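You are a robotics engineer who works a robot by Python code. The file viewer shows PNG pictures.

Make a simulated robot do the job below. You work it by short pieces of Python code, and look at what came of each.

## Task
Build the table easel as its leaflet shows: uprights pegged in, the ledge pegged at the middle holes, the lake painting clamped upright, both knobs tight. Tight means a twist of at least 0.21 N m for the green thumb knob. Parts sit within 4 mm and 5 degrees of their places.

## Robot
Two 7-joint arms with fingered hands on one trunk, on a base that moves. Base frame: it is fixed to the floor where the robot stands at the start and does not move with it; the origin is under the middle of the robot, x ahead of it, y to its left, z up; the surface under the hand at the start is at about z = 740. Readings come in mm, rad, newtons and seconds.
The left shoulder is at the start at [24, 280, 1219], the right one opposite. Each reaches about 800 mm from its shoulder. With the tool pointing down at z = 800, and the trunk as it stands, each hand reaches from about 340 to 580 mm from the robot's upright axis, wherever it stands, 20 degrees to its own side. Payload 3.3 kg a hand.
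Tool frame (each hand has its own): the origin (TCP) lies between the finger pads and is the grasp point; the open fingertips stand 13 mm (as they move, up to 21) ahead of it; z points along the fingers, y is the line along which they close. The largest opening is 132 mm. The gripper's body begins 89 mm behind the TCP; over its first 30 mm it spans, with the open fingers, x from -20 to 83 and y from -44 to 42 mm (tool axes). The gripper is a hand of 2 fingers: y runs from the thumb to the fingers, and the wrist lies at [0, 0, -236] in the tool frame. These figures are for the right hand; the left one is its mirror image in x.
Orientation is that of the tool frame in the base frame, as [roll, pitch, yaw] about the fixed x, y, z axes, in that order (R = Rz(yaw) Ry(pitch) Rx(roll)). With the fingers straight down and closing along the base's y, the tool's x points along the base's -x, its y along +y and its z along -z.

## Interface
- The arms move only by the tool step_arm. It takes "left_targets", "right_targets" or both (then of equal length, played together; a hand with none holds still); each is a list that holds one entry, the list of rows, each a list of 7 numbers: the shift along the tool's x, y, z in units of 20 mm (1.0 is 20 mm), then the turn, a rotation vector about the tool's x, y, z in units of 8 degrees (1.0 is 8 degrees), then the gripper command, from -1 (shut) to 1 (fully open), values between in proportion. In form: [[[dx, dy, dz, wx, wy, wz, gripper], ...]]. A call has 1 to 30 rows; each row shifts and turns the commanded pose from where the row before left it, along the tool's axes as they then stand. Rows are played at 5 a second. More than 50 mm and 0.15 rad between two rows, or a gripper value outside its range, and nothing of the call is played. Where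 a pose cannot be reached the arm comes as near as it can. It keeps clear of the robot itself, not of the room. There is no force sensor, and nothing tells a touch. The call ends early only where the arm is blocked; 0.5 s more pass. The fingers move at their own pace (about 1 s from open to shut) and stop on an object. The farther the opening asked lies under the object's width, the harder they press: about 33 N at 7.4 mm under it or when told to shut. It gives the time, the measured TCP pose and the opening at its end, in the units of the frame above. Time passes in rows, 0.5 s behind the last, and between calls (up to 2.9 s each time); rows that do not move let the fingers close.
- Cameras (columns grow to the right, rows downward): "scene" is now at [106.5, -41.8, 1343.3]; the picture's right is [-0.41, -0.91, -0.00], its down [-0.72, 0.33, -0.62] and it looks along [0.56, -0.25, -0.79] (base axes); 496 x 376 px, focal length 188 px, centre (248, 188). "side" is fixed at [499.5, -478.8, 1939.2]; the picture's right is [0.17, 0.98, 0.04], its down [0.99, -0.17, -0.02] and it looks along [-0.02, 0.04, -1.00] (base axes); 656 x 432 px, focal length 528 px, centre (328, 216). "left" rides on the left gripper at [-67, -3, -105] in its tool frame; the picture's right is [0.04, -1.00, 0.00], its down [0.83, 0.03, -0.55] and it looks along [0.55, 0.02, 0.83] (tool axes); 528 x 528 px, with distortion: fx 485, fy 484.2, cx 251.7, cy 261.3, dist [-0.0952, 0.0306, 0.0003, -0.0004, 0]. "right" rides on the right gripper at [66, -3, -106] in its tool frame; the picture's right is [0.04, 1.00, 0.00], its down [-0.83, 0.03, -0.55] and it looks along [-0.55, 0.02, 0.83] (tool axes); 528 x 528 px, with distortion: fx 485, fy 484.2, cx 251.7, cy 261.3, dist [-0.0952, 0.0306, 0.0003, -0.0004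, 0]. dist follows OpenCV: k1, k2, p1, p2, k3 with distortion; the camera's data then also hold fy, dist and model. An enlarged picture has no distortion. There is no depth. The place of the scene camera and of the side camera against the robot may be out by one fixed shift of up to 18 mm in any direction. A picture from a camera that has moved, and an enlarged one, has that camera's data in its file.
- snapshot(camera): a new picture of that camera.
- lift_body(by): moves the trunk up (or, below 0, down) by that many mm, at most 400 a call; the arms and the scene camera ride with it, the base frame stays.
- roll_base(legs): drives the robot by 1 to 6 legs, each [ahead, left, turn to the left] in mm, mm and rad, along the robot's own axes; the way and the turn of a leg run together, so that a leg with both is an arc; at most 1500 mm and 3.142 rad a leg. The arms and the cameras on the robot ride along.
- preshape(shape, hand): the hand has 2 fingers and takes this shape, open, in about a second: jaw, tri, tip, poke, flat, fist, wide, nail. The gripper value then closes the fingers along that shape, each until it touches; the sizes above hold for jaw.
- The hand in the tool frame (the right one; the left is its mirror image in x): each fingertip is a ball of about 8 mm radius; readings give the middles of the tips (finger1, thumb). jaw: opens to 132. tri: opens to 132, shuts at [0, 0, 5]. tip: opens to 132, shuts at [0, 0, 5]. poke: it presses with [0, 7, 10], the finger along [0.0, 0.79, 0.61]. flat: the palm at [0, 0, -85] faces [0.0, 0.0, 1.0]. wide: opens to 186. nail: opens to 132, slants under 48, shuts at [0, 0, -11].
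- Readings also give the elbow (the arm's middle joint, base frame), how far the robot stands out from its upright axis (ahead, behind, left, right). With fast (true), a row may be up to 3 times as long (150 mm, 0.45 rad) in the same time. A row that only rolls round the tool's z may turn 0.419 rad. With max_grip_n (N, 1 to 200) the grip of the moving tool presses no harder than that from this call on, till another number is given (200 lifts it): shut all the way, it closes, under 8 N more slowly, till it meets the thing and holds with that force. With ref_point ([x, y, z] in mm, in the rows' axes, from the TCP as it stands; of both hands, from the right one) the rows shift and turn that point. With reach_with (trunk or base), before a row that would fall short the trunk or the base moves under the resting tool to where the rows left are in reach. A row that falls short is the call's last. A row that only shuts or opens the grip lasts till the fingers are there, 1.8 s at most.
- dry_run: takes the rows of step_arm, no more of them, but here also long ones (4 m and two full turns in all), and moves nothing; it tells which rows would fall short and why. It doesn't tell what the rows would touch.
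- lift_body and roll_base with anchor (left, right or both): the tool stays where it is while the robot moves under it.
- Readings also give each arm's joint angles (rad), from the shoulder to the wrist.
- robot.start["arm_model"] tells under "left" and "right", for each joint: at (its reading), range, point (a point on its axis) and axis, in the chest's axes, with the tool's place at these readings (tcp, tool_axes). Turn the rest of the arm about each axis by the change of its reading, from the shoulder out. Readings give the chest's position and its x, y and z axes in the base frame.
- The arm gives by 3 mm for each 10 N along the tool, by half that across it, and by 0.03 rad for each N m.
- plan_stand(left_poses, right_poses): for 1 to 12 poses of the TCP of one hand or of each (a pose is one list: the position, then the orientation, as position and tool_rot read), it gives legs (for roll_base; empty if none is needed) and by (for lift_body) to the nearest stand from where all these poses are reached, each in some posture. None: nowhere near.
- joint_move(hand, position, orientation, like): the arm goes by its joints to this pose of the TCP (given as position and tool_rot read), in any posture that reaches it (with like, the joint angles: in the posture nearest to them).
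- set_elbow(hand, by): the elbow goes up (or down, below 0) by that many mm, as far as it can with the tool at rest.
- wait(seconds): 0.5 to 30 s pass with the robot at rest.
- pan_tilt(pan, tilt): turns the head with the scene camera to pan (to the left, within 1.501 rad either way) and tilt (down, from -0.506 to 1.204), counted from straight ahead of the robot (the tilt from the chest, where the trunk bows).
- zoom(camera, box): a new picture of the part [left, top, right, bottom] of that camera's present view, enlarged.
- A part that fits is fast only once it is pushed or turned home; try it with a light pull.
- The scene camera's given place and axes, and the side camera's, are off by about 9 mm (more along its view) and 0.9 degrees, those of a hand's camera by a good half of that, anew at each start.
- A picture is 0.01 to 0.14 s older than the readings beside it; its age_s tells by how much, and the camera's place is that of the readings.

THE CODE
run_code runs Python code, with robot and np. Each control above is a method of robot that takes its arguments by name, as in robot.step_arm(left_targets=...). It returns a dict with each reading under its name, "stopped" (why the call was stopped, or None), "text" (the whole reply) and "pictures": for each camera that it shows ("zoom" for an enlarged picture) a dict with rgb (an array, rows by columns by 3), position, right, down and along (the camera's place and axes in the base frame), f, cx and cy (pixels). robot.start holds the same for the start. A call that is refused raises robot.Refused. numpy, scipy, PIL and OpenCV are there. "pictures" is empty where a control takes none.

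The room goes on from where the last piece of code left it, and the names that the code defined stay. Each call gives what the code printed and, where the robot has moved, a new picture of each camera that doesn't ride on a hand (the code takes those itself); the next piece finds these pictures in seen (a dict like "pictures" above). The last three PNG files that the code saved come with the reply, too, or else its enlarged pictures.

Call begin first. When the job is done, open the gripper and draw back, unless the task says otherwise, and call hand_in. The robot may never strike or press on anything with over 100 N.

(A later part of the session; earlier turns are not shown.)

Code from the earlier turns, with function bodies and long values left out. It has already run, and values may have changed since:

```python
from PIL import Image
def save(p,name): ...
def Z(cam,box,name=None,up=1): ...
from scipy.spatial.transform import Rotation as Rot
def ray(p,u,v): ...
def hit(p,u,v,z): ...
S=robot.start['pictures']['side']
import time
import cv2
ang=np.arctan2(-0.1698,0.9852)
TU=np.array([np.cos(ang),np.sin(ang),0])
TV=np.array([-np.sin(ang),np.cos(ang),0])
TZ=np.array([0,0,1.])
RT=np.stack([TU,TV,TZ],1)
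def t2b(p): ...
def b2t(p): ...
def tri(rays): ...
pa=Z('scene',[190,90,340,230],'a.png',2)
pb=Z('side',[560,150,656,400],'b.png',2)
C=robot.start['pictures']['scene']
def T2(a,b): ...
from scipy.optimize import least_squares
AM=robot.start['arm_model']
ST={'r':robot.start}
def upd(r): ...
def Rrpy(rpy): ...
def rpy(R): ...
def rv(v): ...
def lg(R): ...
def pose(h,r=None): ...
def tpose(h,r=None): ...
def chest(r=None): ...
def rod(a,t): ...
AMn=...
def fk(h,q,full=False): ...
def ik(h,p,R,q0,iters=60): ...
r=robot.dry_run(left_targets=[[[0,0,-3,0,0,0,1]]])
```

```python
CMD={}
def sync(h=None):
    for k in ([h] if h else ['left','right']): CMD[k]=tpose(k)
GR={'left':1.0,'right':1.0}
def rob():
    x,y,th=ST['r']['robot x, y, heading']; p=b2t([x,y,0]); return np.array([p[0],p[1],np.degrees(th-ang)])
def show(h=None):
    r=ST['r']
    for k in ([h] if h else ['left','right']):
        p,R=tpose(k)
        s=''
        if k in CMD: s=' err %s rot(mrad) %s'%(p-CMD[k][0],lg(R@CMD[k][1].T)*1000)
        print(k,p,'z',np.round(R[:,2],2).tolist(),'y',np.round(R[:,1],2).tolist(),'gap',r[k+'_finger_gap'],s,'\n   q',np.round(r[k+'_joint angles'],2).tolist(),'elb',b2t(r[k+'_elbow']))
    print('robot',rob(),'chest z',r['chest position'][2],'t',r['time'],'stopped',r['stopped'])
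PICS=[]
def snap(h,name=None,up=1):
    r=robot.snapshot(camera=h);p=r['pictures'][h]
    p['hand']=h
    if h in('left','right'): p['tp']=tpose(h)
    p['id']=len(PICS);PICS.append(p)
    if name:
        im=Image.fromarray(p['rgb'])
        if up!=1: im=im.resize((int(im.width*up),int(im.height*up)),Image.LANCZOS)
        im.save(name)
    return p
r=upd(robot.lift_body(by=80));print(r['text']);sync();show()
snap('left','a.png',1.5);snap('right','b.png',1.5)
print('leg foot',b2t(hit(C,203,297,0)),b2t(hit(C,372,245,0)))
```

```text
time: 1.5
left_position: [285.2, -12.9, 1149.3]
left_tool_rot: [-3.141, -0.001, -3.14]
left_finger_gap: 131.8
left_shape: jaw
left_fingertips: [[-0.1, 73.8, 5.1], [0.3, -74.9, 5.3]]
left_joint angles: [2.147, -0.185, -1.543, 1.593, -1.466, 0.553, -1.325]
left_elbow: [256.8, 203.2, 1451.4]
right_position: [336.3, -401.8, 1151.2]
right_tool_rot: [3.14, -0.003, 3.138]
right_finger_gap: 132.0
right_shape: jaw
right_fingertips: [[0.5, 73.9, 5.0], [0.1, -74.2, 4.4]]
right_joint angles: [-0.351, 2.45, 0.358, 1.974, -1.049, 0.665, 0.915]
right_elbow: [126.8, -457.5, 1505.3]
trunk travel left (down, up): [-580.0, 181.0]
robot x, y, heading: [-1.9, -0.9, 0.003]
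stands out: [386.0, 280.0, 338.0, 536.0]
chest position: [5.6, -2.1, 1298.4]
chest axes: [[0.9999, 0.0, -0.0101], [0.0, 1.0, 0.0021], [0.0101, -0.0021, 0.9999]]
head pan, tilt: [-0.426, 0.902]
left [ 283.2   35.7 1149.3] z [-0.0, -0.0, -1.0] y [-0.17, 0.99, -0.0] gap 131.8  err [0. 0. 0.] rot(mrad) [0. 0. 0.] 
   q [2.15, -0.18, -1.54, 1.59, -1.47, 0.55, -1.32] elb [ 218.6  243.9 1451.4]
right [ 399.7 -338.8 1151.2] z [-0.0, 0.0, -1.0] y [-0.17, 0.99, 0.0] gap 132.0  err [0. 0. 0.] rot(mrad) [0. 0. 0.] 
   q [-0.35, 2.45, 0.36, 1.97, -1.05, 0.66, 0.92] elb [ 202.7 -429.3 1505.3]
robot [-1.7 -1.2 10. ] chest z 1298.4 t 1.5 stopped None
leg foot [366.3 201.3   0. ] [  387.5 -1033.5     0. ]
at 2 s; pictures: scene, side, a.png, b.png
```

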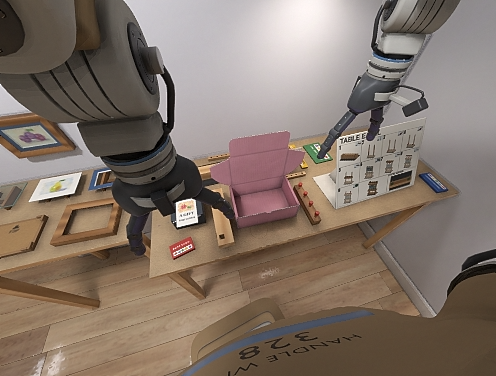

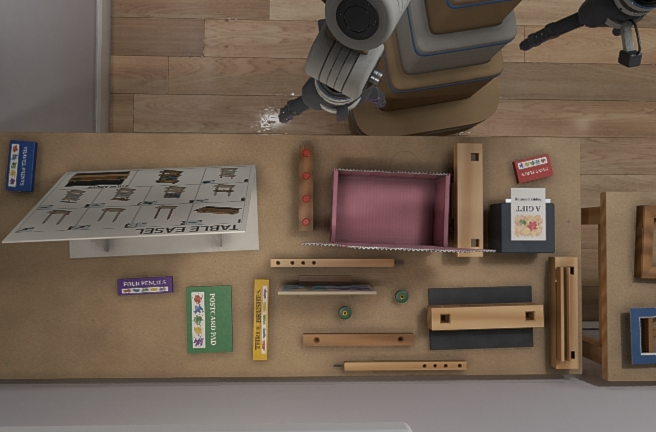

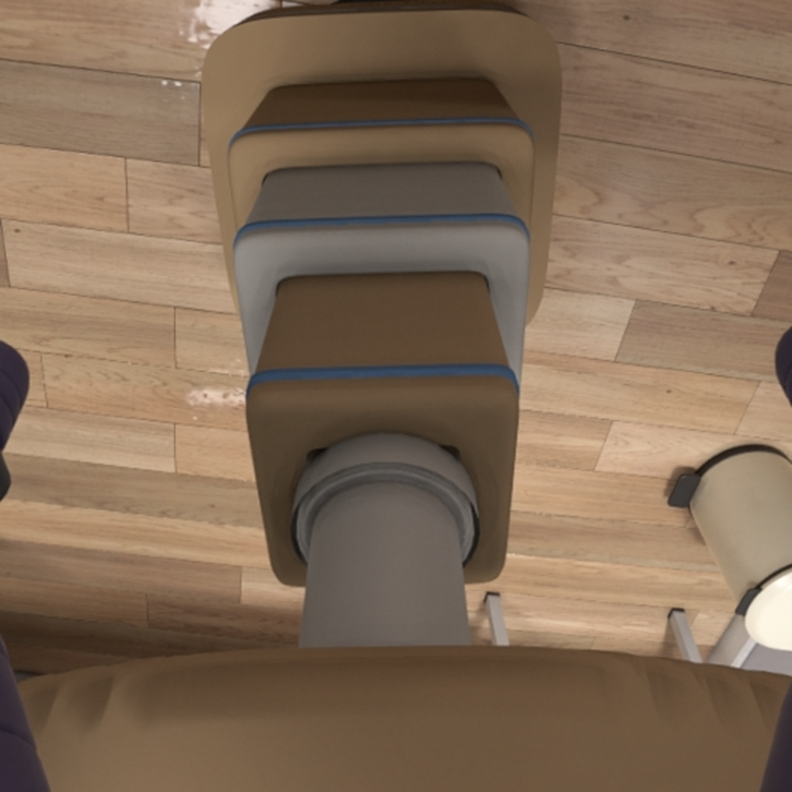

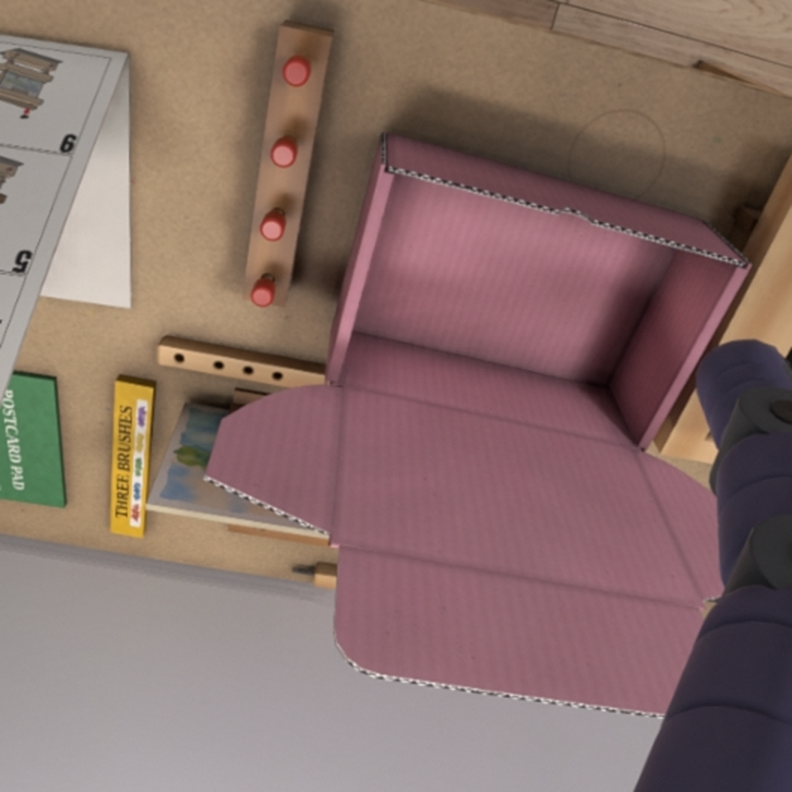

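```python
def npt(p,u,v):
    if 'dist' in p and p.get('dist') is not None:
        K=np.array([[p['f'],0,p['cx']],[0,p.get('fy',p['f']),p['cy']],[0,0,1.]])
        x=cv2.undistortPoints(np.array([[[u,v]]],float),K,np.array(p['dist'],float))[0,0]
        return np.array([x[0],x[1],1.])
    return np.array([(u-p['cx'])/p['f'],(v-p['cy'])/p['f'],1.])
CORR={k:np.zeros(6) for k in('left','right','side','scene')}  # camera-frame shift (mm), rotvec
def cam0(p):
    R=np.stack([p['right'],p['down'],p['along']],1); U_,_,V_=np.linalg.svd(R); R=U_@V_
    return RT.T@np.array(p['position']),RT.T@R
def cam(p,corr=None):
    o,R=cam0(p); c=CORR[p['hand']] if corr is None else corr
    return o+R@c[:3],R@rv(c[3:])
def tray(p,u,v):
    o,R=cam(p); d=R@npt(p,u,v); return o,d/np.linalg.norm(d)
def thit(p,u,v,z,ax=2):
    o,d=tray(p,u,v); return o+d*(z-o[ax])/d[ax]
def proj(p,X):
    o,R=cam(p); x=(np.atleast_2d(np.array(X,float))-o)@R; a=x[:,0]/x[:,2];b=x[:,1]/x[:,2]
    if 'dist' in p and p.get('dist') is not None:
        k1,k2,p1,p2,k3=p['dist']; r2=a*a+b*b; s=1+k1*r2+k2*r2*r2
        a,b=a*s+2*p1*a*b+p2*(r2+2*a*a),b*s+p1*(r2+2*b*b)+2*p2*a*b
    return np.stack([p['f']*a+p['cx'],p.get('fy',p['f'])*b+p['cy']],1)
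def T(*obs):
    x,e=tri([tray(p,u,v) for p,u,v in obs]); return x,np.round(e,1)
S['hand']='side';C['hand']='scene';pa['hand']='scene';pb['hand']='side'
pr=PICS[1]
print('lid top right',T((pa,652/2,104/2),(pr,345/1.5,658/1.5),(S,333,245.5)))
print('lid ear right',T((pa,743/2,237/2),(pr,206/1.5,478/1.5),(S,304,244)))
print('peg1',T((pa,815/2,600/2),(pr,296/1.5,70/1.5),(S,306,153)))
print('leaflet bl',T((pa,920/2,585/2),(pr,130/1.5,53/1.5),(S,255,165)))
```

```text
lid top right (array([ 611.1, -318.5, 1038.5]), array([17. , 15.3, 28.1]))
lid ear right (array([ 608. , -390.8,  935.4]), array([7.2, 8.5, 6.9]))
peg1 (array([ 412.4, -387.4,  778.9]), array([2.7, 7.8, 7.1]))
leaflet bl (array([ 433.2, -504.8,  723.7]), array([2. , 7.9, 7.4]))
at 2 s; pictures: none, as the robot has not moved
```

```python
def drive(u,v,deg,anchor=None,split=False):
    cu,cv_,cd=rob(); th=np.radians(cd); dth=np.radians(deg-cd)
    d=np.array([u-cu,v-cv_])
    # arc model: body velocity constant
    loc=np.array([[np.cos(th),np.sin(th)],[-np.sin(th),np.cos(th)]])@d
    if abs(dth)>1e-4:
        V=np.array([[np.sin(dth),-(1-np.cos(dth))],[1-np.cos(dth),np.sin(dth)]])/dth
        loc=np.linalg.solve(V,loc)
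    kw={} if anchor is None else dict(anchor=anchor)
    r=upd(robot.roll_base(legs=[[float(loc[0]),float(loc[1]),float(dth)]],**kw))
    sync()
    if r['stopped']: print('STOPPED',r['stopped'])
    return r
drive(0,-150,0);show()
r=drive(150,-150,0);print(r['text']);show()
```

```text
left [ 286.4 -161.2 1150.2] z [-0.0, 0.0, -1.0] y [-0.0, 1.0, 0.0] gap 131.8  err [0. 0. 0.] rot(mrad) [0. 0. 0.] 
   q [2.15, -0.18, -1.54, 1.6, -1.47, 0.55, -1.32] elb [ 260.1   50.9 1450.8]
right [ 338.5 -549.8 1152.6] z [-0.0, 0.0, -1.0] y [0.0, 1.0, 0.0] gap 132.0  err [0. 0. 0.] rot(mrad) [0. 0. 0.] 
   q [-0.35, 2.45, 0.36, 1.97, -1.05, 0.67, 0.92] elb [ 128.3 -609.1 1506.9]
robot [   2.1 -150.5   -0. ] chest z 1297.6 t 3.7 stopped None
time: 5.5
left_position: [397.6, -231.8, 1151.1]
left_tool_rot: [3.141, 0.001, 2.972]
left_finger_gap: 131.8
left_shape: jaw
left_fingertips: [[-0.1, 73.8, 5.1], [0.3, -74.9, 5.3]]
left_joint angles: [2.147, -0.183, -1.539, 1.6, -1.468, 0.553, -1.319]
left_elbow: [411.9, -20.4, 1450.2]
right_position: [383.3, -624.9, 1151.7]
right_tool_rot: [3.139, 0.001, 2.969]
right_finger_gap: 132.0
right_shape: jaw
right_fingertips: [[0.5, 73.9, 5.0], [0.1, -74.2, 4.4]]
right_joint angles: [-0.344, 2.447, 0.358, 1.979, -1.051, 0.665, 0.916]
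right_elbow: [165.8, -646.1, 1504.5]
trunk travel left (down, up): [-580.0, 181.0]
robot x, y, heading: [121.5, -175.8, -0.166]
stands out: [383.0, 297.0, 338.0, 537.0]
chest position: [126.3, -174.3, 1298.8]
chest axes: [[0.9855, -0.1693, -0.009], [0.1693, 0.9856, 0.002], [0.0086, -0.0035, 1.0]]
head pan, tilt: [-0.426, 0.902]
left [ 431.2 -160.9 1151.1] z [0.0, 0.0, -1.0] y [-0.0, 1.0, 0.0] gap 131.8  err [0. 0. 0.] rot(mrad) [0. 0. 0.] 
   q [2.15, -0.18, -1.54, 1.6, -1.47, 0.55, -1.32] elb [ 409.4   49.9 1450.2]
right [ 483.9 -550.7 1151.7] z [0.0, 0.0, -1.0] y [0.0, 1.0, 0.0] gap 132.0  err [0. 0. 0.] rot(mrad) [0. 0. 0.] 
   q [-0.34, 2.45, 0.36, 1.98, -1.05, 0.66, 0.92] elb [ 273.1 -608.6 1504.5]
robot [ 149.6 -152.6    0.3] chest z 1298.8 t 5.5 stopped None
at 5 s; pictures: scene, side
```

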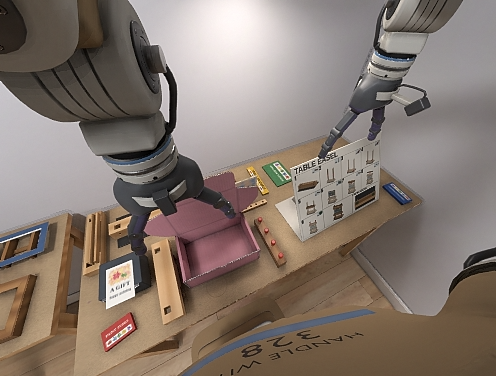

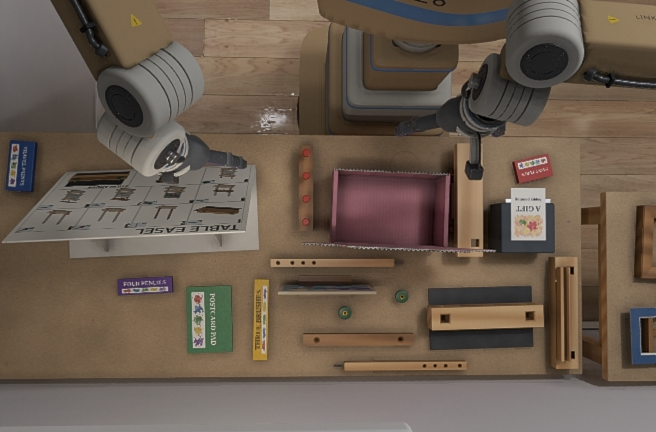

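```python
def ori(h,z,c):
    z=np.array(z,float);z/=np.linalg.norm(z);c=np.array(c,float);c=c-z*(c@z);c/=np.linalg.norm(c)
    x=-c if h=='left' else c
    return np.stack([x,np.cross(z,x),z],1)
def O(h,yaw,tilt,roll=0):
    y=np.radians(yaw);t=np.radians(tilt);f=np.array([np.cos(y),np.sin(y),0])
    return ori(h,f*np.sin(t)-TZ*np.cos(t),f*np.cos(t)+TZ*np.sin(t))@rv([0,0,np.radians(roll)])
def mkrows(p0,R0,p1,R1,g,v=25,w=0.1,nmin=1,ref=None):
    ref=np.zeros(3) if ref is None else np.array(ref,float)
    d=lg(R0.T@R1); a0=p0+R0@ref;a1=p1+R1@ref
    n=int(max(nmin,np.ceil((np.linalg.norm(a1-a0)+np.linalg.norm(d)*np.linalg.norm(ref))/v-1e-6),np.ceil(np.linalg.norm(d)/w-1e-6)))
    rows=[];pp,Rp=p0,R0;ps=[]
    for i in range(1,n+1):
        s=i/n;R=R0@rv(d*s);p=a0+(a1-a0)*s-R@ref
        rows.append([*(Rp.T@(p-pp)/20).tolist(),*(lg(Rp.T@R)/np.radians(8)).tolist(),float(g)]);pp,Rp=p,R;ps.append((p,R))
    return rows,ps
def dry(h,p,R=None,v=45,w=0.14):
    p0,R0=CMD[h];R=R0 if R is None else R
    rows,_=mkrows(p0,R0,np.array(p,float),R,GR[h],v,w)
    if len(rows)>30: rows,_=mkrows(p0,R0,np.array(p,float),R,GR[h],v*3,w*3)
    return robot.dry_run(**{h+'_targets':[rows]})['text']
def go(h,p=None,R=None,g=None,v=25,w=0.1,ref=None,quiet=False,hold=0,**kw):
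    p0,R0=CMD[h];p=p0 if p is None else np.array(p,float);R=R0 if R is None else R
    if g is not None: GR[h]=g
    rows,ps=mkrows(p0,R0,p,R,GR[h],v,w,ref=ref)
    for _ in range(hold): rows.append([0,0,0,0,0,0,float(GR[h])]);ps.append(ps[-1])
    for i in range(0,len(rows),30):
        r=upd(robot.step_arm(**{h+'_targets':[rows[i:i+30]]},**kw))
        CMD[h]=ps[min(i+30,len(rows))-1]
        if r['stopped']:
            print('STOPPED',r['stopped']);show(h);sync(h);raise RuntimeError('stopped')
    if not quiet: show(h)
    return r
def gap(mm): return float(np.clip(mm/132*2-1,-1,1))
print(dry('left',[620,60,1120],O('left',0,50)))
```

```text
every row is in reach
left fingertips at the last pose, as now bent (base frame): [[639.0, 27.0, 1117.0], [614.0, -120.0, 1117.0]]
at 5 s; pictures: scene, side
```

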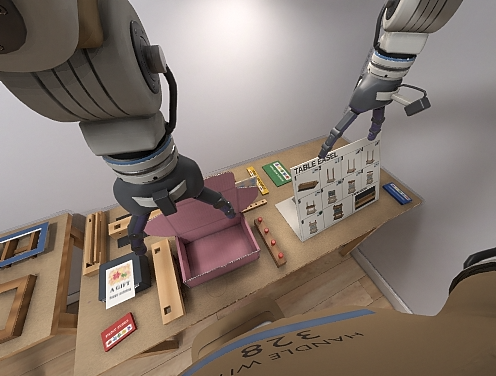

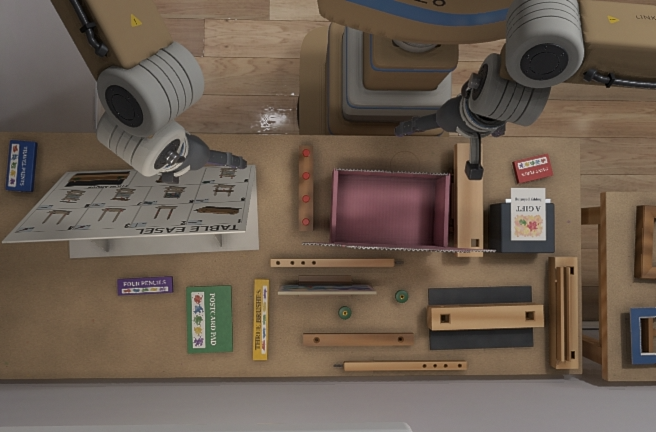

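```python
go('left',[620,60,1120],O('left',0,50))
p=snap('left','a.png',1.5)
def zsnap(h,box=(0,0,528,528),name=None,up=1):
    r=robot.zoom(camera=h,box=[float(b) for b in box]);p=r['pictures']['zoom'];p['hand']=h
    if h in('left','right'): p['tp']=tpose(h)
    p['id']=len(PICS);PICS.append(p)
    if name:
        im=Image.fromarray(p['rgb'])
        if up!=1: im=im.resize((int(im.width*up),int(im.height*up)),Image.LANCZOS)
        im.save(name)
    return p
q=zsnap('left',(100,100,400,400),'b.png',1.5)
print({k:v for k,v in q.items() if k!='rgb'},q['rgb'].shape)
o,R=cam0(p);tp,tR=p['tp'];print(tR.T@(o-tp),np.round(tR.T@R,4).tolist())
```

```text
left [ 620.1   61.8 1119. ] z [0.76, -0.0, -0.64] y [-0.0, 1.0, -0.0] gap 131.8  err [ 0.1  1.8 -1. ] rot(mrad) [-1.   1.7  0.9] 
   q [2.18, 0.39, -2.15, 2.31, -1.2, -0.64, -1.26] elb [ 406.5  221.2 1444.4]
robot [ 149.2 -152.6    0.2] chest z 1298.0 t 9.0 stopped None
{'position': array([ 584.3,  -40.3, 1237.4]), 'right': array([-0.2, -1. , -0. ]), 'down': array([-0.9,  0.2, -0.3]), 'along': array([ 0.3, -0. , -1. ]), 'f': 837.0, 'cx': 266.8, 'cy': 284.3, 'age_s': 0.026, 'hand': 'left', 'tp': (array([ 620.1,   61.8, 1119. ]), array([[-0.6, -0. ,  0.8],
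       [-0. ,  1. , -0. ],
       [-0.8, -0. , -0.6]])), 'id': 3} (528, 528, 3)
[ -66.4   -2.4 -104.9] [[0.0395, 0.8331, 0.5517], [-0.9992, 0.0319, 0.0233], [0.0018, -0.5522, 0.8337]]
at 9 s; pictures: scene, side, a.png, b.png
```

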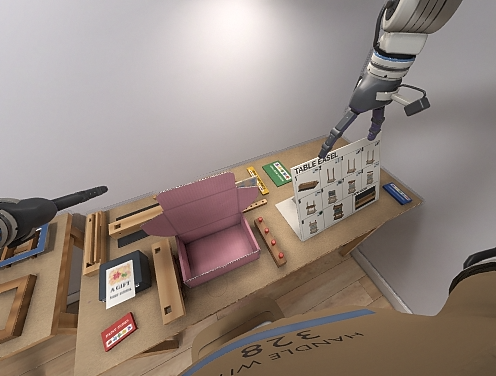

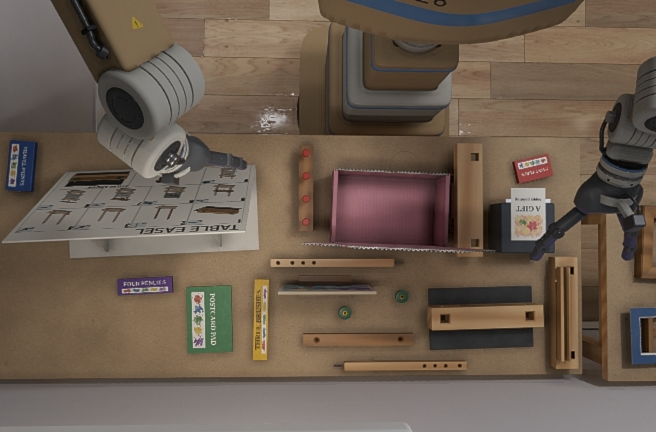

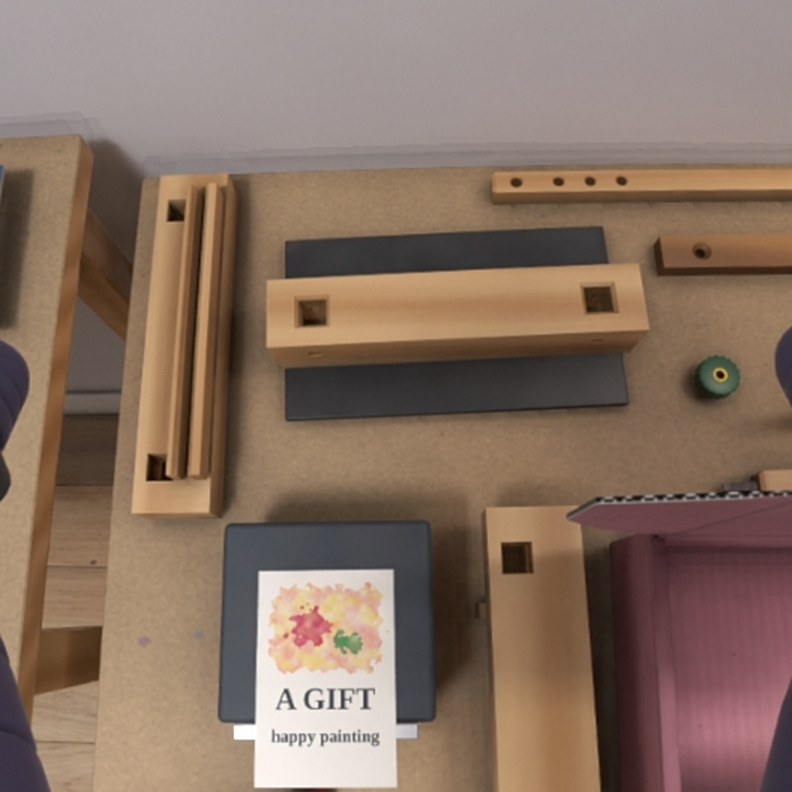

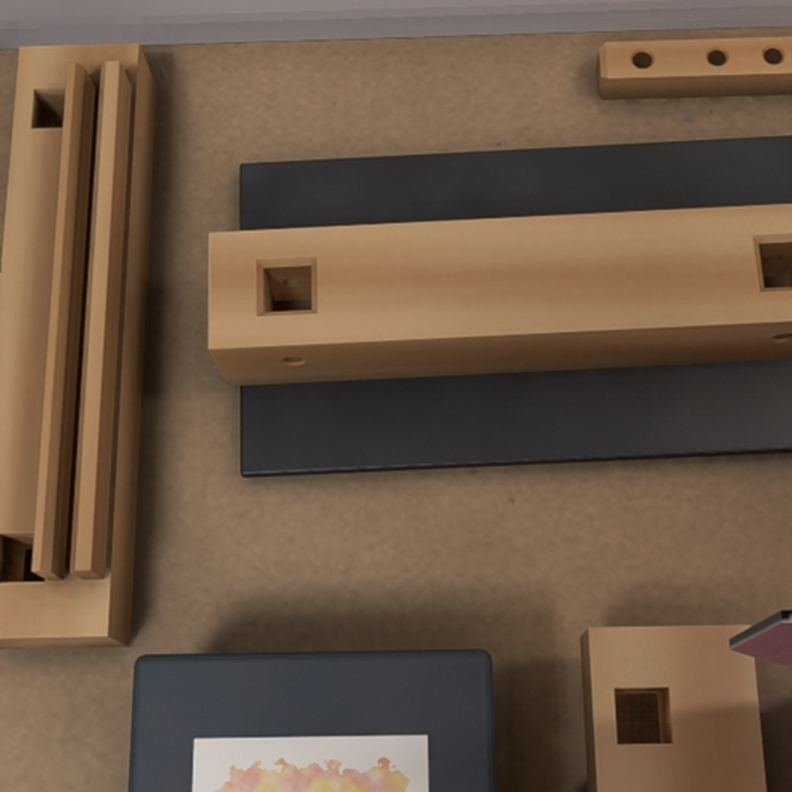

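```python
CAMT={'left':(np.array([-66.6,-2.6,-105]),np.array([0.5517,0.0233,0.8337])),'right':(np.array([66,-3,-106.]),np.array([-0.55,0.02,0.83]))}
def lookpos(h,X,R,d):
    c,a=CAMT[h]; return np.array(X,float)-R@(c+a*d)
tgt=[590,100,820]
views=[(0,50,0,400),(0,33,0,380),(-35,33,0,380),(-70,33,0,380),(-70,55,0,400),(-30,60,0,400),(0,62,0,400),(20,40,0,380),(-10,20,0,380),(-50,15,0,390),(-90,35,0,390)]
for y,t,ro,d in views:
    R=O('left',y,t,ro);p=lookpos('left',tgt,R,d);print(y,t,p,dry('left',p,R)[:150].replace('\n',' | '))
```

```text
0 50 [ 514.    93.3 1084.9] left hand would fall short: row 2, 3 (row 2: joint 4 at its end (1 is at the shoulder); short by 26.0 mm and 0.0 rad; the last pose is in reach with t
0 33 [ 594.6   93.7 1075.5] every row is in reach | left fingertips at the last pose, as now bent (base frame): [[618.0, 65.0, 1072.0], [593.0, -82.0, 1072.0]]
-35 33 [ 590.2   92.2 1075.5] every row is in reach | left fingertips at the last pose, as now bent (base frame): [[653.0, 43.0, 1072.0], [548.0, -63.0, 1072.0]]
-70 33 [ 585.7   93.5 1075.5] left hand would fall short: row 8, 9 (row 8: joint 3, 7 at its end (1 is at the shoulder); short by 5.0 mm and 0.087 rad; another posture of the arm r
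-70 55 [ 549.9  190.5 1077.3] left hand would fall short: row 5, 6, 7, 8, 9 (row 5: joint 7 at its end (1 is at the shoulder); short by 6.0 mm and 0.052 rad; another posture of the
-30 60 [ 482.   154.6 1067.7] left hand would fall short: row 2, 3, 4 (row 2: joint 4 at its end (1 is at the shoulder); short by 39.0 mm and 0.122 rad; the last pose is in reach w
0 62 [ 460.6   93.3 1063.3] left hand would fall short: row 2, 3, 4 (row 2: joint 4 at its end (1 is at the shoulder); short by 41.0 mm and 0.052 rad; the last pose is in reach w
20 40 [ 567.2   85.  1074.2] every row is in reach | left fingertips at the last pose, as now bent (base frame): [[565.0, 62.0, 1071.0], [591.0, -84.0, 1071.0]]
-10 20 [ 649.9   83.1 1068. ] every row is in reach | left fingertips at the last pose, as now bent (base frame): [[682.0, 42.0, 1063.0], [632.0, -98.0, 1063.0]]
-50 15 [ 640.6   29.5 1071.1] every row is in reach | left fingertips at the last pose, as now bent (base frame): [[702.0, -42.0, 1067.0], [573.0, -117.0, 1067.0]]
-90 35 [ 583.5  104.6 1085.5] left hand would fall short: row 8, 9, 10, 11, 12 (row 8: joint 3, 7 at its end (1 is at the shoulder); short by 5.0 mm and 0.087 rad; another posture
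at 9 s; pictures: scene, side
```

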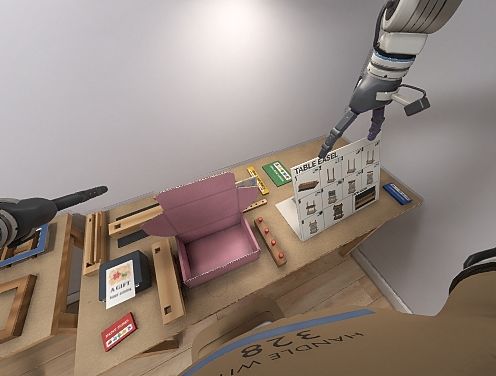

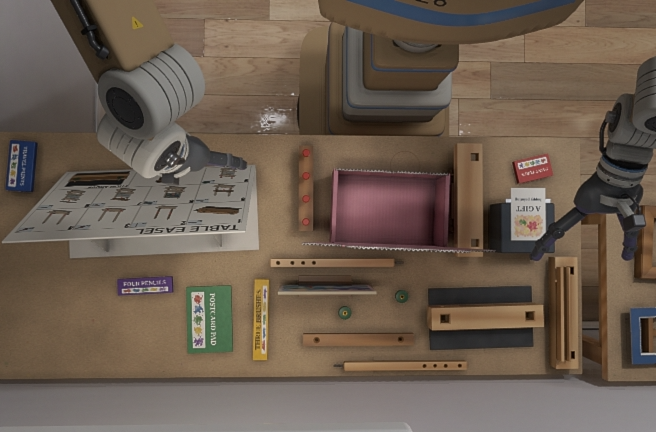

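```python
def okdry(h,p,R=None):
    t=dry(h,p,R); 
    return t.startswith('every'),t
CAL={'left':[2],'right':[]}
views=[(0,33,0,380),(-25,33,0,380),(-50,33,0,380),(-50,15,0,400),(-10,15,0,390),(25,20,0,390),(55,25,0,390),(85,25,0,390),(60,42,0,400),(20,42,0,400),(-20,45,0,400),(0,33,0,300),(30,30,0,270),(-20,25,0,270),(0,33,0,450)]
for y,t,ro,d in views:
    R=O('left',y,t,ro);p=lookpos('left',tgt,R,d)
    ok,tx=okdry('left',p,R)
    if not ok: print('skip',y,t,tx[:120]);continue
    go('left',p,R,quiet=True,hold=2);s=snap('left');CAL['left'].append(s['id'])
    pp,RR=tpose('left');o,Rc=cam0(s)
    print(y,t,p,pp-p,lg(RR@R.T)*1000,RR.T@(o-pp),np.round(lg(RR.T@Rc)*1000,1))
def montage(ids,name,n=4,sz=330):
    ims=[np.array(Image.fromarray(PICS[i]['rgb']).resize((sz,sz))) for i in ids]
    while len(ims)%n: ims.append(np.zeros_like(ims[0]))
    Image.fromarray(np.vstack([np.hstack(ims[i:i+n]) for i in range(0,len(ims),n)])).save(name)
montage(CAL['left'],'a.png',sz=280)
```

```text
0 33 [ 594.6   93.7 1075.5] [-0.9  1.3 -0.8] [ 0.5  5.  -3.6] [ -67.5   -2.8 -103.6] [ -464.1   448.8 -1482.5]
-25 33 [ 591.5   92.4 1075.5] [0.6 2.1 0.3] [-2.4 -0.   0. ] [ -66.6   -2.5 -105. ] [ -464.9   446.3 -1481.4]
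-50 33 [ 588.2   92.4 1075.5] [-0.2  2.3  0.9] [-1.2  2.9 -2.2] [ -66.9   -2.5 -105.1] [ -466.    446.4 -1482.6]
-50 15 [ 642.5   27.  1080.6] [2.2 2.4 2.6] [1.2 3.  1.3] [ -65.7   -3.2 -104.8] [ -463.4   447.  -1480.9]
-10 15 [ 674.1   78.6 1071.1] [2.1 3.  0. ] [-4.2  7.6  1.2] [ -66.2   -4.9 -106. ] [ -467.    446.3 -1483.6]
25 20 [ 651.   121.3 1077.7] [0.4 2.1 0.1] [-1.2  3.9 -1.9] [ -67.    -3.7 -104.8] [ -464.7   448.4 -1484.3]
55 25 [ 619.2  130.4 1082.3] [ 1.2  1.4 -1. ] [-0.6  6.6  0.7] [ -66.1   -3.9 -106. ] [ -465.    448.1 -1480.6]
85 25 [ 600.1  140.9 1082.3] [ 1.6  0.4 -0.1] [2.  4.  2.7] [ -67.9   -1.6 -107.3] [ -466.3   447.  -1483.3]
60 42 [ 576.6   63.4 1092.9] [ 2.5  2.2 -0.6] [3.7 4.4 0.2] [ -67.2   -2.6 -105.6] [ -466.7   447.2 -1482.6]
20 42 [ 556.2   80.6 1092.9] [ 1.6 -0.   1.5] [-1.3  4.9 -1.4] [ -65.8   -2.3 -103.9] [ -464.4   445.1 -1481.8]
skip -20 45 left hand would fall short: row 3, 4, 5, 6 (row 3: joint 3, 4 at its end (1 is at the shoulder); short by 8.0 mm and 0.1
0 33 [593.9  95.6 995.6] [1.5 2.2 1.3] [-3.   5.  -1.9] [ -66.4   -3.4 -106.5] [ -465.9   447.  -1482.2]
30 30 [601.6 102.4 965.2] [-0.4 -0.5  0.6] [ 3.4  0.3 -1.5] [ -67.3   -2.9 -104.8] [ -467.4   448.7 -1481.6]
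-20 25 [611.2  88.4 963.7] [0.2 1.  0.1] [ 2.7  5.8 -5.6] [ -67.5   -2.9 -106.4] [ -464.1   446.3 -1483.5]
0 33 [ 595.2   92.1 1145.5] [ 1.  -0.   0.1] [-3.   7.  -1.9] [ -65.6   -3.2 -105.9] [ -464.5   446.5 -1481.7]
at 36 s; pictures: scene, side, a.png
```

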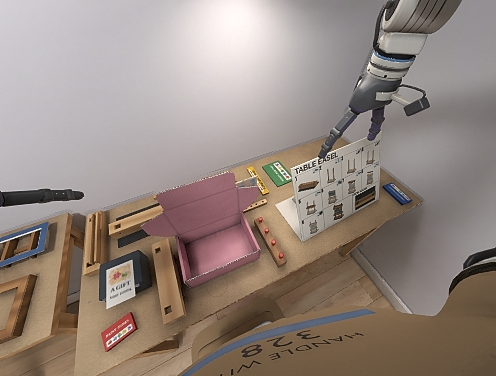

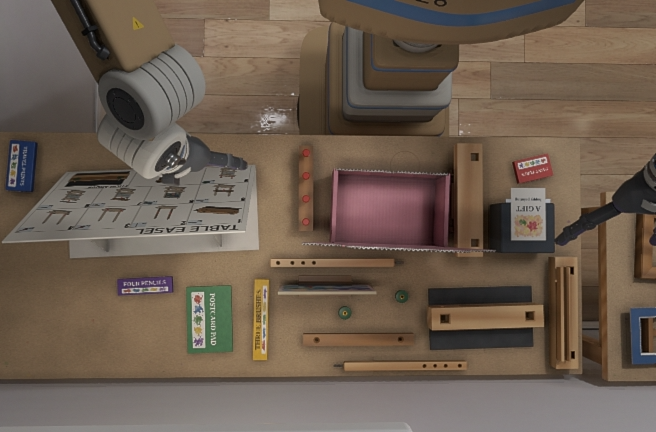

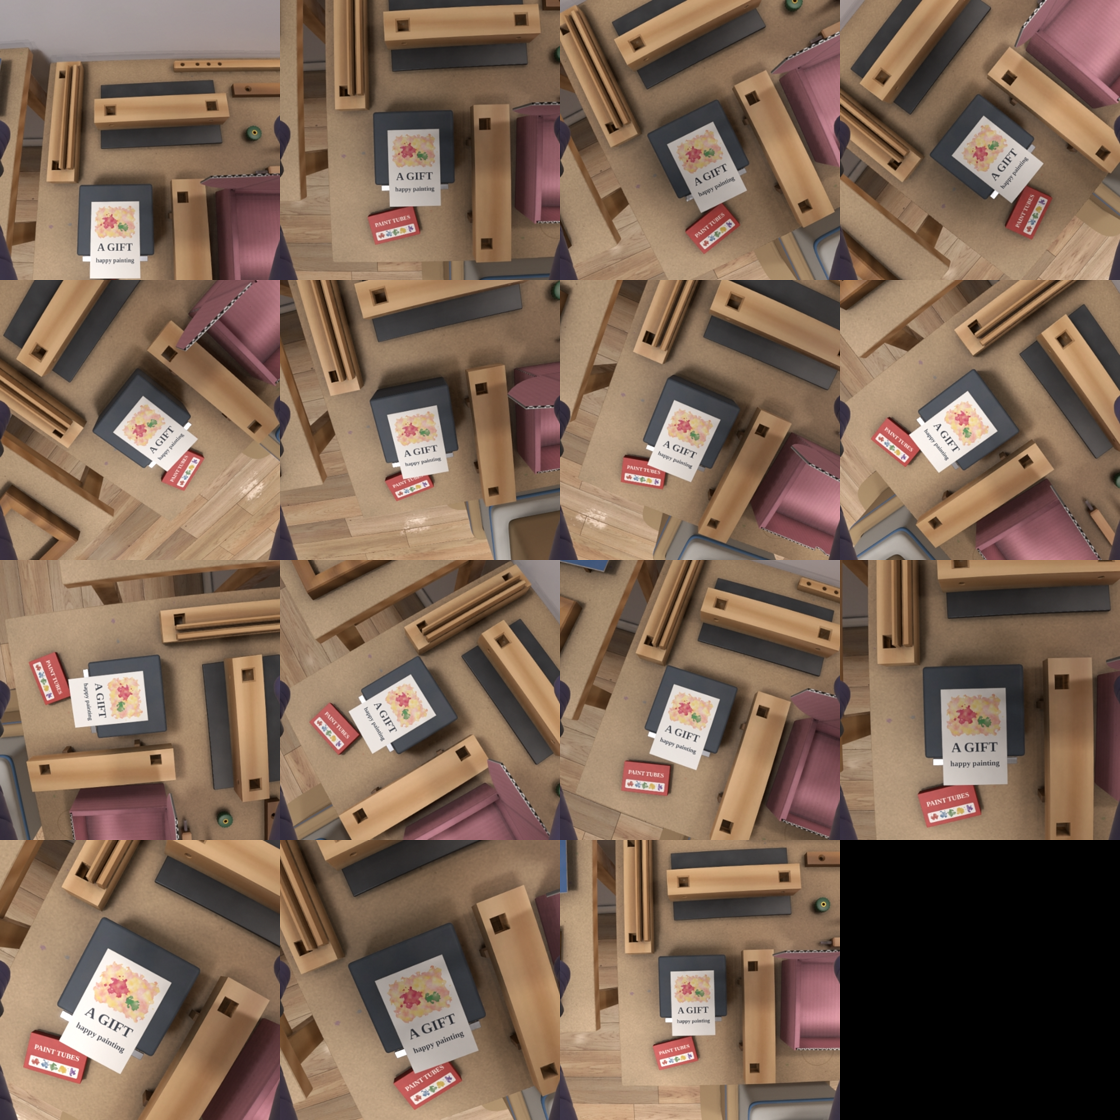

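```python
sift=cv2.SIFT_create(contrastThreshold=0.015,enable_precise_upscale=True) if 'enable_precise_upscale' in (cv2.SIFT_create.__doc__ or '') else cv2.SIFT_create(contrastThreshold=0.015)
print(cv2.__version__,'enable_precise_upscale' in (cv2.SIFT_create.__doc__ or ''))
def feats(p):
    if 'kp' not in p:
        g=cv2.cvtColor(p['rgb'],cv2.COLOR_RGB2GRAY);k,d=sift.detectAndCompute(g,None)
        xy=np.array([a.pt for a in k]);p['kp']=xy;p['des']=np.sqrt(d/(d.sum(1,keepdims=True)+1e-6)).astype(np.float32)
        if p.get('dist') is not None:
            K=np.array([[p['f'],0,p['cx']],[0,p.get('fy',p['f']),p['cy']],[0,0,1.]])
            n=cv2.undistortPoints(xy[:,None,:],K,np.array(p['dist'],float))[:,0]
        else: n=(xy-[p['cx'],p['cy']])/p['f']
        p['n']=np.c_[n,np.ones(len(n))]
    return p
def tracks(ps,tol=12,minlen=3):
    bf=cv2.BFMatcher();par={}
    def f(a):
        while par.setdefault(a,a)!=a: a=par[a]
        return a
    for i,a in enumerate(ps):
        feats(a)
        for j in range(i):
            b=ps[j];oa,Ra=cam(a);ob,Rb=cam(b)
            for m,n in bf.knnMatch(a['des'],b['des'],k=2):
                if m.distance<0.7*n.distance:
                    da=Ra@a['n'][m.queryIdx];db=Rb@b['n'][m.trainIdx];c=np.cross(da,db)
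                    if abs((oa-ob)@c)/(np.linalg.norm(c)+1e-9)<tol: par[f((i,m.queryIdx))]=f((j,m.trainIdx))
    G={}
    for k in list(par): G.setdefault(f(k),[]).append(k)
    return [t for t in G.values() if len(t)>=minlen and len({a for a,_ in t})==len(t)]
def resid(ps,trs,cams):
    vi=np.array([a for t in trs for a,_ in t]);ti=np.array([k for k,t in enumerate(trs) for _ in t]);N=np.array([ps[a]['n'][b] for t in trs for a,b in t])
    F=np.array([p['f'] for p in ps])[vi]
    def fn(cams):
        o=np.array([c[0] for c in cams])[vi];R=np.array([c[1] for c in cams])[vi]
        d=np.einsum('nij,nj->ni',R,N);d/=np.linalg.norm(d,axis=1)[:,None]
        M=np.eye(3)-d[:,:,None]*d[:,None,:]
        A=np.zeros((len(trs),3,3));b=np.zeros((len(trs),3));np.add.at(A,ti,M);np.add.at(b,ti,np.einsum('nij,nj->ni',M,o))
        X=np.linalg.solve(A+1e-9*np.eye(3),b[:,:,None])[:,:,0]
        x=np.einsum('nji,nj->ni',R,X[ti]-o)
        return (x[:,:2]/x[:,2:]-N[:,:2])*F[:,None],X,ti,vi
    return fn
def calib(ps,hands,trs):
    for thr in (25,5,2,1.0):
        fn=resid(ps,trs,None)
        e,X,ti,vi=fn([cam(p) for p in ps]);en=np.linalg.norm(e,axis=1)
        trs=[t for k,t in enumerate(trs) if en[ti==k].max()<thr and 600<X[k,2]<1100]
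        fn=resid(ps,trs,None)
        def cs(x): return [cam(p,np.r_[x[6*hands.index(p['hand']):][:3],x[6*hands.index(p['hand']):][3:6]/1000]) if p['hand'] in hands else cam(p) for p in ps]
        x0=np.concatenate([np.r_[CORR[h][:3],CORR[h][3:]*1000] for h in hands])
        s=least_squares(lambda x:fn(cs(x))[0].ravel(),x0,loss='soft_l1',f_scale=0.4)
        for k,h in enumerate(hands): CORR[h]=np.r_[s.x[6*k:6*k+3],s.x[6*k+3:6*k+6]/1000]
        e,X,ti,vi=fn(cs(s.x));print(thr,len(trs),np.round(s.x,2).tolist(),'rms',np.sqrt((e**2).mean()).round(3))
    print('per view',[np.round(e[vi==i].mean(0),2).tolist() for i in range(len(ps)) if (vi==i).any()])
    print('sd',np.round(np.sqrt(np.diag(np.linalg.inv(s.jac.T@s.jac)))*0.3,2).tolist())
    return trs,X
ps=[PICS[i] for i in CAL['left']]
trs=tracks(ps);print(len(trs))
trs,X=calib(ps,['left'],trs)
print(np.histogram(X[:,2],bins=np.arange(720,860,5)))
```

```text
4.12.0 True
792
25 675 [-2.27, -1.83, 1.28, 1.7, -5.76, -10.56] rms 1.227
5 634 [-2.28, -1.79, 1.26, 1.79, -5.75, -10.59] rms 0.801
2 407 [-2.36, -1.35, 0.82, 2.89, -5.49, -10.56] rms 0.652
1.0 133 [-2.53, -1.24, 0.3, 3.33, -5.27, -10.13] rms 0.414
per view [[-0.02, 0.1], [-0.14, 0.32], [0.39, 0.04], [-0.4, -0.07], [0.63, 0.34], [-0.55, -0.04], [0.09, 0.01], [-0.56, 0.15], [0.45, -0.04], [0.08, 0.4], [-0.3, -0.29], [0.12, -0.42], [-0.11, -0.18], [0.12, 0.02], [0.14, -0.28]]
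sd [0.15, 0.17, 0.23, 0.4, 0.33, 0.55]
(array([ 0,  0,  1,  6, 23,  3,  9, 16,  1,  2,  2,  0,  4,  2, 11,  5,  2,  6, 10, 21,  2,  1,  1,  0,  0,  1,  0]), array([720, 725, 730, 735, 740, 745, 750, 755, 760, 765, 770, 775, 780, 785, 790, 795, 800, 805, 810, 815, 820, 825, 830, 835, 840, 845, 850, 855]))
at 36 s; pictures: none, as the robot has not moved
```

```python
def cam(p,corr=None,dv=None):
    o,R=cam0(p); c=CORR[p['hand']] if corr is None else corr
    dv=p.get('dv') if dv is None else dv
    if dv is not None: o=o+dv[:3];R=rv(dv[3:])@R
    return o+R@c[:3],R@rv(c[3:])
def BA(ps,hands,trs,sp=0.7,sr=1.5,thrs=(6,2,1.0),fixed=(),verbose=True):
    nh=len(hands);fr=[i for i,p in enumerate(ps) if p['id'] not in fixed]
    for thr in thrs:
        fn=resid(ps,trs,None)
        e,X,ti,vi=fn([cam(p) for p in ps]);en=np.linalg.norm(e,axis=1)
        mx=np.zeros(len(trs));np.maximum.at(mx,ti,en)
        trs=[t for k,t in enumerate(trs) if mx[k]<thr and 600<X[k,2]<1100]
        fn=resid(ps,trs,None);sc=np.array([1,1,1,1e-3,1e-3,1e-3])
        def cs(x):
            out=[]
            for i,p in enumerate(ps):
                c=x[6*hands.index(p['hand']):][:6]*sc if p['hand'] in hands else None
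                d=x[6*nh+6*fr.index(i):][:6]*sc if i in fr else None
                out.append(cam(p,c,d))
            return out
        x0=np.concatenate([CORR[h]/sc for h in hands]+[ps[i].get('dv',np.zeros(6))/sc for i in fr])
        W=np.r_[np.tile([1/10]*3+[1/15]*3,nh),np.tile([1/sp]*3+[1/sr]*3,len(fr))]
        def F(x):
            e=fn(cs(x))[0]/0.3; n=np.linalg.norm(e,axis=1,keepdims=True)
            return np.r_[(e/(1+(n/2)**2)**0.25).ravel(),x*W]
        s=least_squares(F,x0,max_nfev=8)
        for k,h in enumerate(hands): CORR[h]=s.x[6*k:6*k+6]*sc
        for k,i in enumerate(fr): ps[i]['dv']=s.x[6*nh+6*k:][:6]*sc
        e,X,ti,vi=fn(cs(s.x))
        if verbose: print(thr,len(trs),np.round(s.x[:6*nh],2).tolist(),'rms',np.sqrt((e**2).mean()).round(3))
    if verbose and nh: print('sd',np.round(np.sqrt(np.diag(np.linalg.inv(s.jac.T@s.jac)))[:6*nh],2).tolist())
    return trs,X
t0=time.time()
trs0=tracks(ps,tol=4)
trs,X=BA(ps,['left'],trs0);print(time.time()-t0)
rel=[(p['tp'][1].T@(cam0(p)[0]-p['tp'][0]),p['tp'][1].T@cam0(p)[1]) for p in ps]
mo=np.mean([a for a,_ in rel],0);mR=Rot.from_matrix([b for _,b in rel]).mean().as_matrix()
for p in ps:
    o,R=cam0(p);tp,tR=p['tp']
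    print(p['dv'][:3],p['dv'][3:]*1000,'| from tool reading',tp+tR@mo-o,lg(tR@mR@R.T)*1000)
print(np.histogram(X[:,2],bins=np.arange(730,830,2)))
```

```text
6 700 [-3.17, -0.97, 7.36, 4.14, -3.39, -9.62] rms 0.457
2 646 [-3.12, -0.94, 7.35, 4.26, -3.54, -9.23] rms 0.273
1.0 562 [-3.18, -0.99, 6.97, 4.07, -3.36, -9.29] rms 0.176
sd [0.32, 0.32, 1.51, 0.68, 0.66, 2.12]
13.632565975189209
[-0.8  0.5  0.2] [-0.5  2.4 -0.5] | from tool reading [-0.2 -0.6  0.5] [-0.3  0.7 -2.2]
[-0.5 -0.3  1.2] [ 1.  -0.4  0.1] | from tool reading [-1.7 -0.1  1.1] [ 1.9 -0.4  0.5]
[-0.3 -0.4  0.1] [ 0.  -0.2  1.1] | from tool reading [-0.3 -0.4  0.4] [-0.1  0.7  1. ]
[0.7 0.3 0. ] [-0.4  0.2 -0.1] | from tool reading [-0.6 -0.   0.1] [-0.4  0.5 -0.3]
[-0.5 -0.1  0.1] [0.2 0.6 0.3] | from tool reading [ 0.7 -0.5  0.8] [ 1.6 -0.4  1.7]
[-0.3  0.7 -1.3] [ 0.2 -0.7 -0.6] | from tool reading [ 0.9  1.8 -0.5] [-1.5 -0.2 -1.2]
[-0.2  0.   0.7] [ 0.2 -1.3 -1.1] | from tool reading [-0.7  0.4  0.4] [ 1.4  0.3 -1.8]
[-0.6  0.7  0.5] [-0.2  0.2  0.7] | from tool reading [-0.3  1.2 -0.3] [1.  0.2 1.8]
[ 0.8 -0.2 -1.8] [-0.4 -0.7 -0. ] | from tool reading [ 1.3 -0.4 -2.3] [ 0.5 -0.5 -1. ]
[-0.2 -0.6 -0.2] [-0.5  0.4  0.2] | from tool reading [ 0.2 -0.3 -0.5] [ 0.6 -0.9 -0.6]
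[0.5 0.4 0.5] [-0.2  0.8  1.3] | from tool reading [-0.1 -0.8  1.6] [-1.4  1.4  0.7]
[ 1.1 -0.2 -0.9] [-0.5 -0.6 -0.5] | from tool reading [ 0.8  0.4 -0.8] [-0.3 -0.4  0.1]
[-0.3 -0.5  0.6] [ 1.4 -1.9  0.1] | from tool reading [-0.7 -0.5  0.2] [ 0.9 -2.3  0.4]
[-0.5 -0.2 -0.4] [ 0.1 -0.2 -1.2] | from tool reading [-0.3  0.  -1.2] [ 0.9  1.1 -0.7]
[ 1.1 -0.2  0.7] [0.3 0.8 0.4] | from tool reading [1.2 0.2 0.1] [0.  0.8 1. ]
(array([  0,   0,   0,   2,   9,  16,   9,   6,   4,   4,  10,  51,  61,   4,   1,   1,   0,   0,   3,   0,   5,   3,   2,   3,   2,   4,   1,   2,
         1,   2,   9,  12,   3,   4,  11,   8,   0,   2,   1,   1,   5,   4, 209,  58,   2,   2,   2,   4,   0]), array([730, 732, 734, 736, 738, 740, 742, 744, 746, 748, 750, 752, 754, 756, 758, 760, 762, 764, 766, 768, 770, 772, 774, 776, 778, 780, 782, 784,
       786, 788, 790, 792, 794, 796, 798, 800, 802, 804, 806, 808, 810, 812, 814, 816, 818, 820, 822, 824, 826, 828]))
at 36 s; pictures: none, as the robot has not moved
```

```python
def camraw(p):
    R=np.stack([p['right'],p['down'],p['along']],1); U_,_,V_=np.linalg.svd(R); R=U_@V_
    return RT.T@np.array(p['position']),RT.T@R
MNT={}
def remount():
    for h in('left','right'):
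        q={}
        for p in PICS:
            if p['hand']==h and 'tp' in p: q[tuple(p['tp'][0])]=p
        q=list(q.values())
        if len(q)>=5:
            MNT[h]=(np.mean([p['tp'][1].T@(camraw(p)[0]-p['tp'][0]) for p in q],0),Rot.from_matrix([p['tp'][1].T@camraw(p)[1] for p in q]).mean().as_matrix())
    for p in PICS: p.pop('c0',None)
def cam0(p):
    if 'c0' in p: return p['c0']
    o,R=camraw(p)
    if p['hand'] in MNT and 'tp' in p:
        mo,mR=MNT[p['hand']];tp,tR=p['tp'];o=(o+tp+tR@mo)/2;R=R@rv(0.5*lg(R.T@tR@mR))
    p['c0']=(o,R);return o,R
def toolof(p):
    o,R=cam0(p);dv=p.get('dv')
    if dv is not None: o=o+dv[:3];R=rv(dv[3:])@R
    mo,mR=MNT[p['hand']];tR=R@mR.T;return o-tR@mo,tR
remount();print(MNT)
for p in ps: p.pop('dv',None)
trs,X=BA(ps,['left'],trs0,sp=0.5,sr=0.8)
def draw(p,name,pts=(),lines=(),up=1.5,circ=(),crop=None):
    im=cv2.resize(p['rgb'],None,fx=up,fy=up,interpolation=cv2.INTER_CUBIC)
    f=lambda X:[tuple(np.round(((a+0.5)*up-0.5)*16).astype(int).tolist()) for a in proj(p,X)]
    for X in pts:
        cv2.circle(im,f(X)[0],2*16,(0,255,0),-1,cv2.LINE_AA,4)
    for L in lines:
        L=np.array(L,float)
        for a,b in zip(L[:-1],L[1:]):
            q=f(np.linspace(a,b,6))
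            for c,d in zip(q[:-1],q[1:]): cv2.line(im,c,d,(0,255,255),1,cv2.LINE_AA,4)
    for X,r in circ:
        o,R=cam(p);d=(np.array(X)-o);d/=np.linalg.norm(d);a=np.cross(d,R[:,1]);a/=np.linalg.norm(a);b=np.cross(d,a)
        q=f([X+r*(a*np.cos(t)+b*np.sin(t)) for t in np.linspace(0,2*np.pi,33)])
        for c,d in zip(q[:-1],q[1:]): cv2.line(im,c,d,(0,255,0),1,cv2.LINE_AA,4)
    if crop: im=im[int(crop[1]*up):int(crop[3]*up),int(crop[0]*up):int(crop[2]*up)]
    if name: Image.fromarray(im).save(name)
    return im
def tips(p): 
    tp,tR=toolof(p);return [tp+tR@np.array(t) for t in p['ft']]
FT=[]
for g,n in((100,'a'),(40,'b'),(0,'c')):
    go('left',g=gap(g),hold=4,quiet=True);s=snap('left');s['ft']=ST['r']['left_fingertips'];FT.append(s);print(s['ft'],ST['r']['left_finger_gap'])
    draw(s,n+'.png',circ=[(t,8) for t in tips(s)],up=2,crop=(0,170,528,528))
```

```text
{'left': (array([ -66.6,   -3. , -105.4]), array([[ 0. ,  0.8,  0.6],
       [-1. ,  0. ,  0. ],
       [-0. , -0.6,  0.8]]))}
6 700 [-3.2, -1.1, 6.66, 4.01, -3.59, -9.36] rms 0.459
2 645 [-3.16, -1.06, 6.63, 4.15, -3.73, -8.79] rms 0.272
1.0 560 [-3.21, -1.13, 6.42, 3.93, -3.56, -9.18] rms 0.174
sd [0.23, 0.24, 1.1, 0.41, 0.38, 1.4]
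[[-0.5, 58.2, 5.0], [0.4, -58.0, 4.7]] 98.3
[[1.3, 27.9, 4.6], [-0.1, -28.9, 5.7]] 40.8
[[0.0, 5.0, 5.1], [0.5, -2.2, 2.5]] 0.0
at 43 s; pictures: scene, side, a.png, b.png, c.png
```

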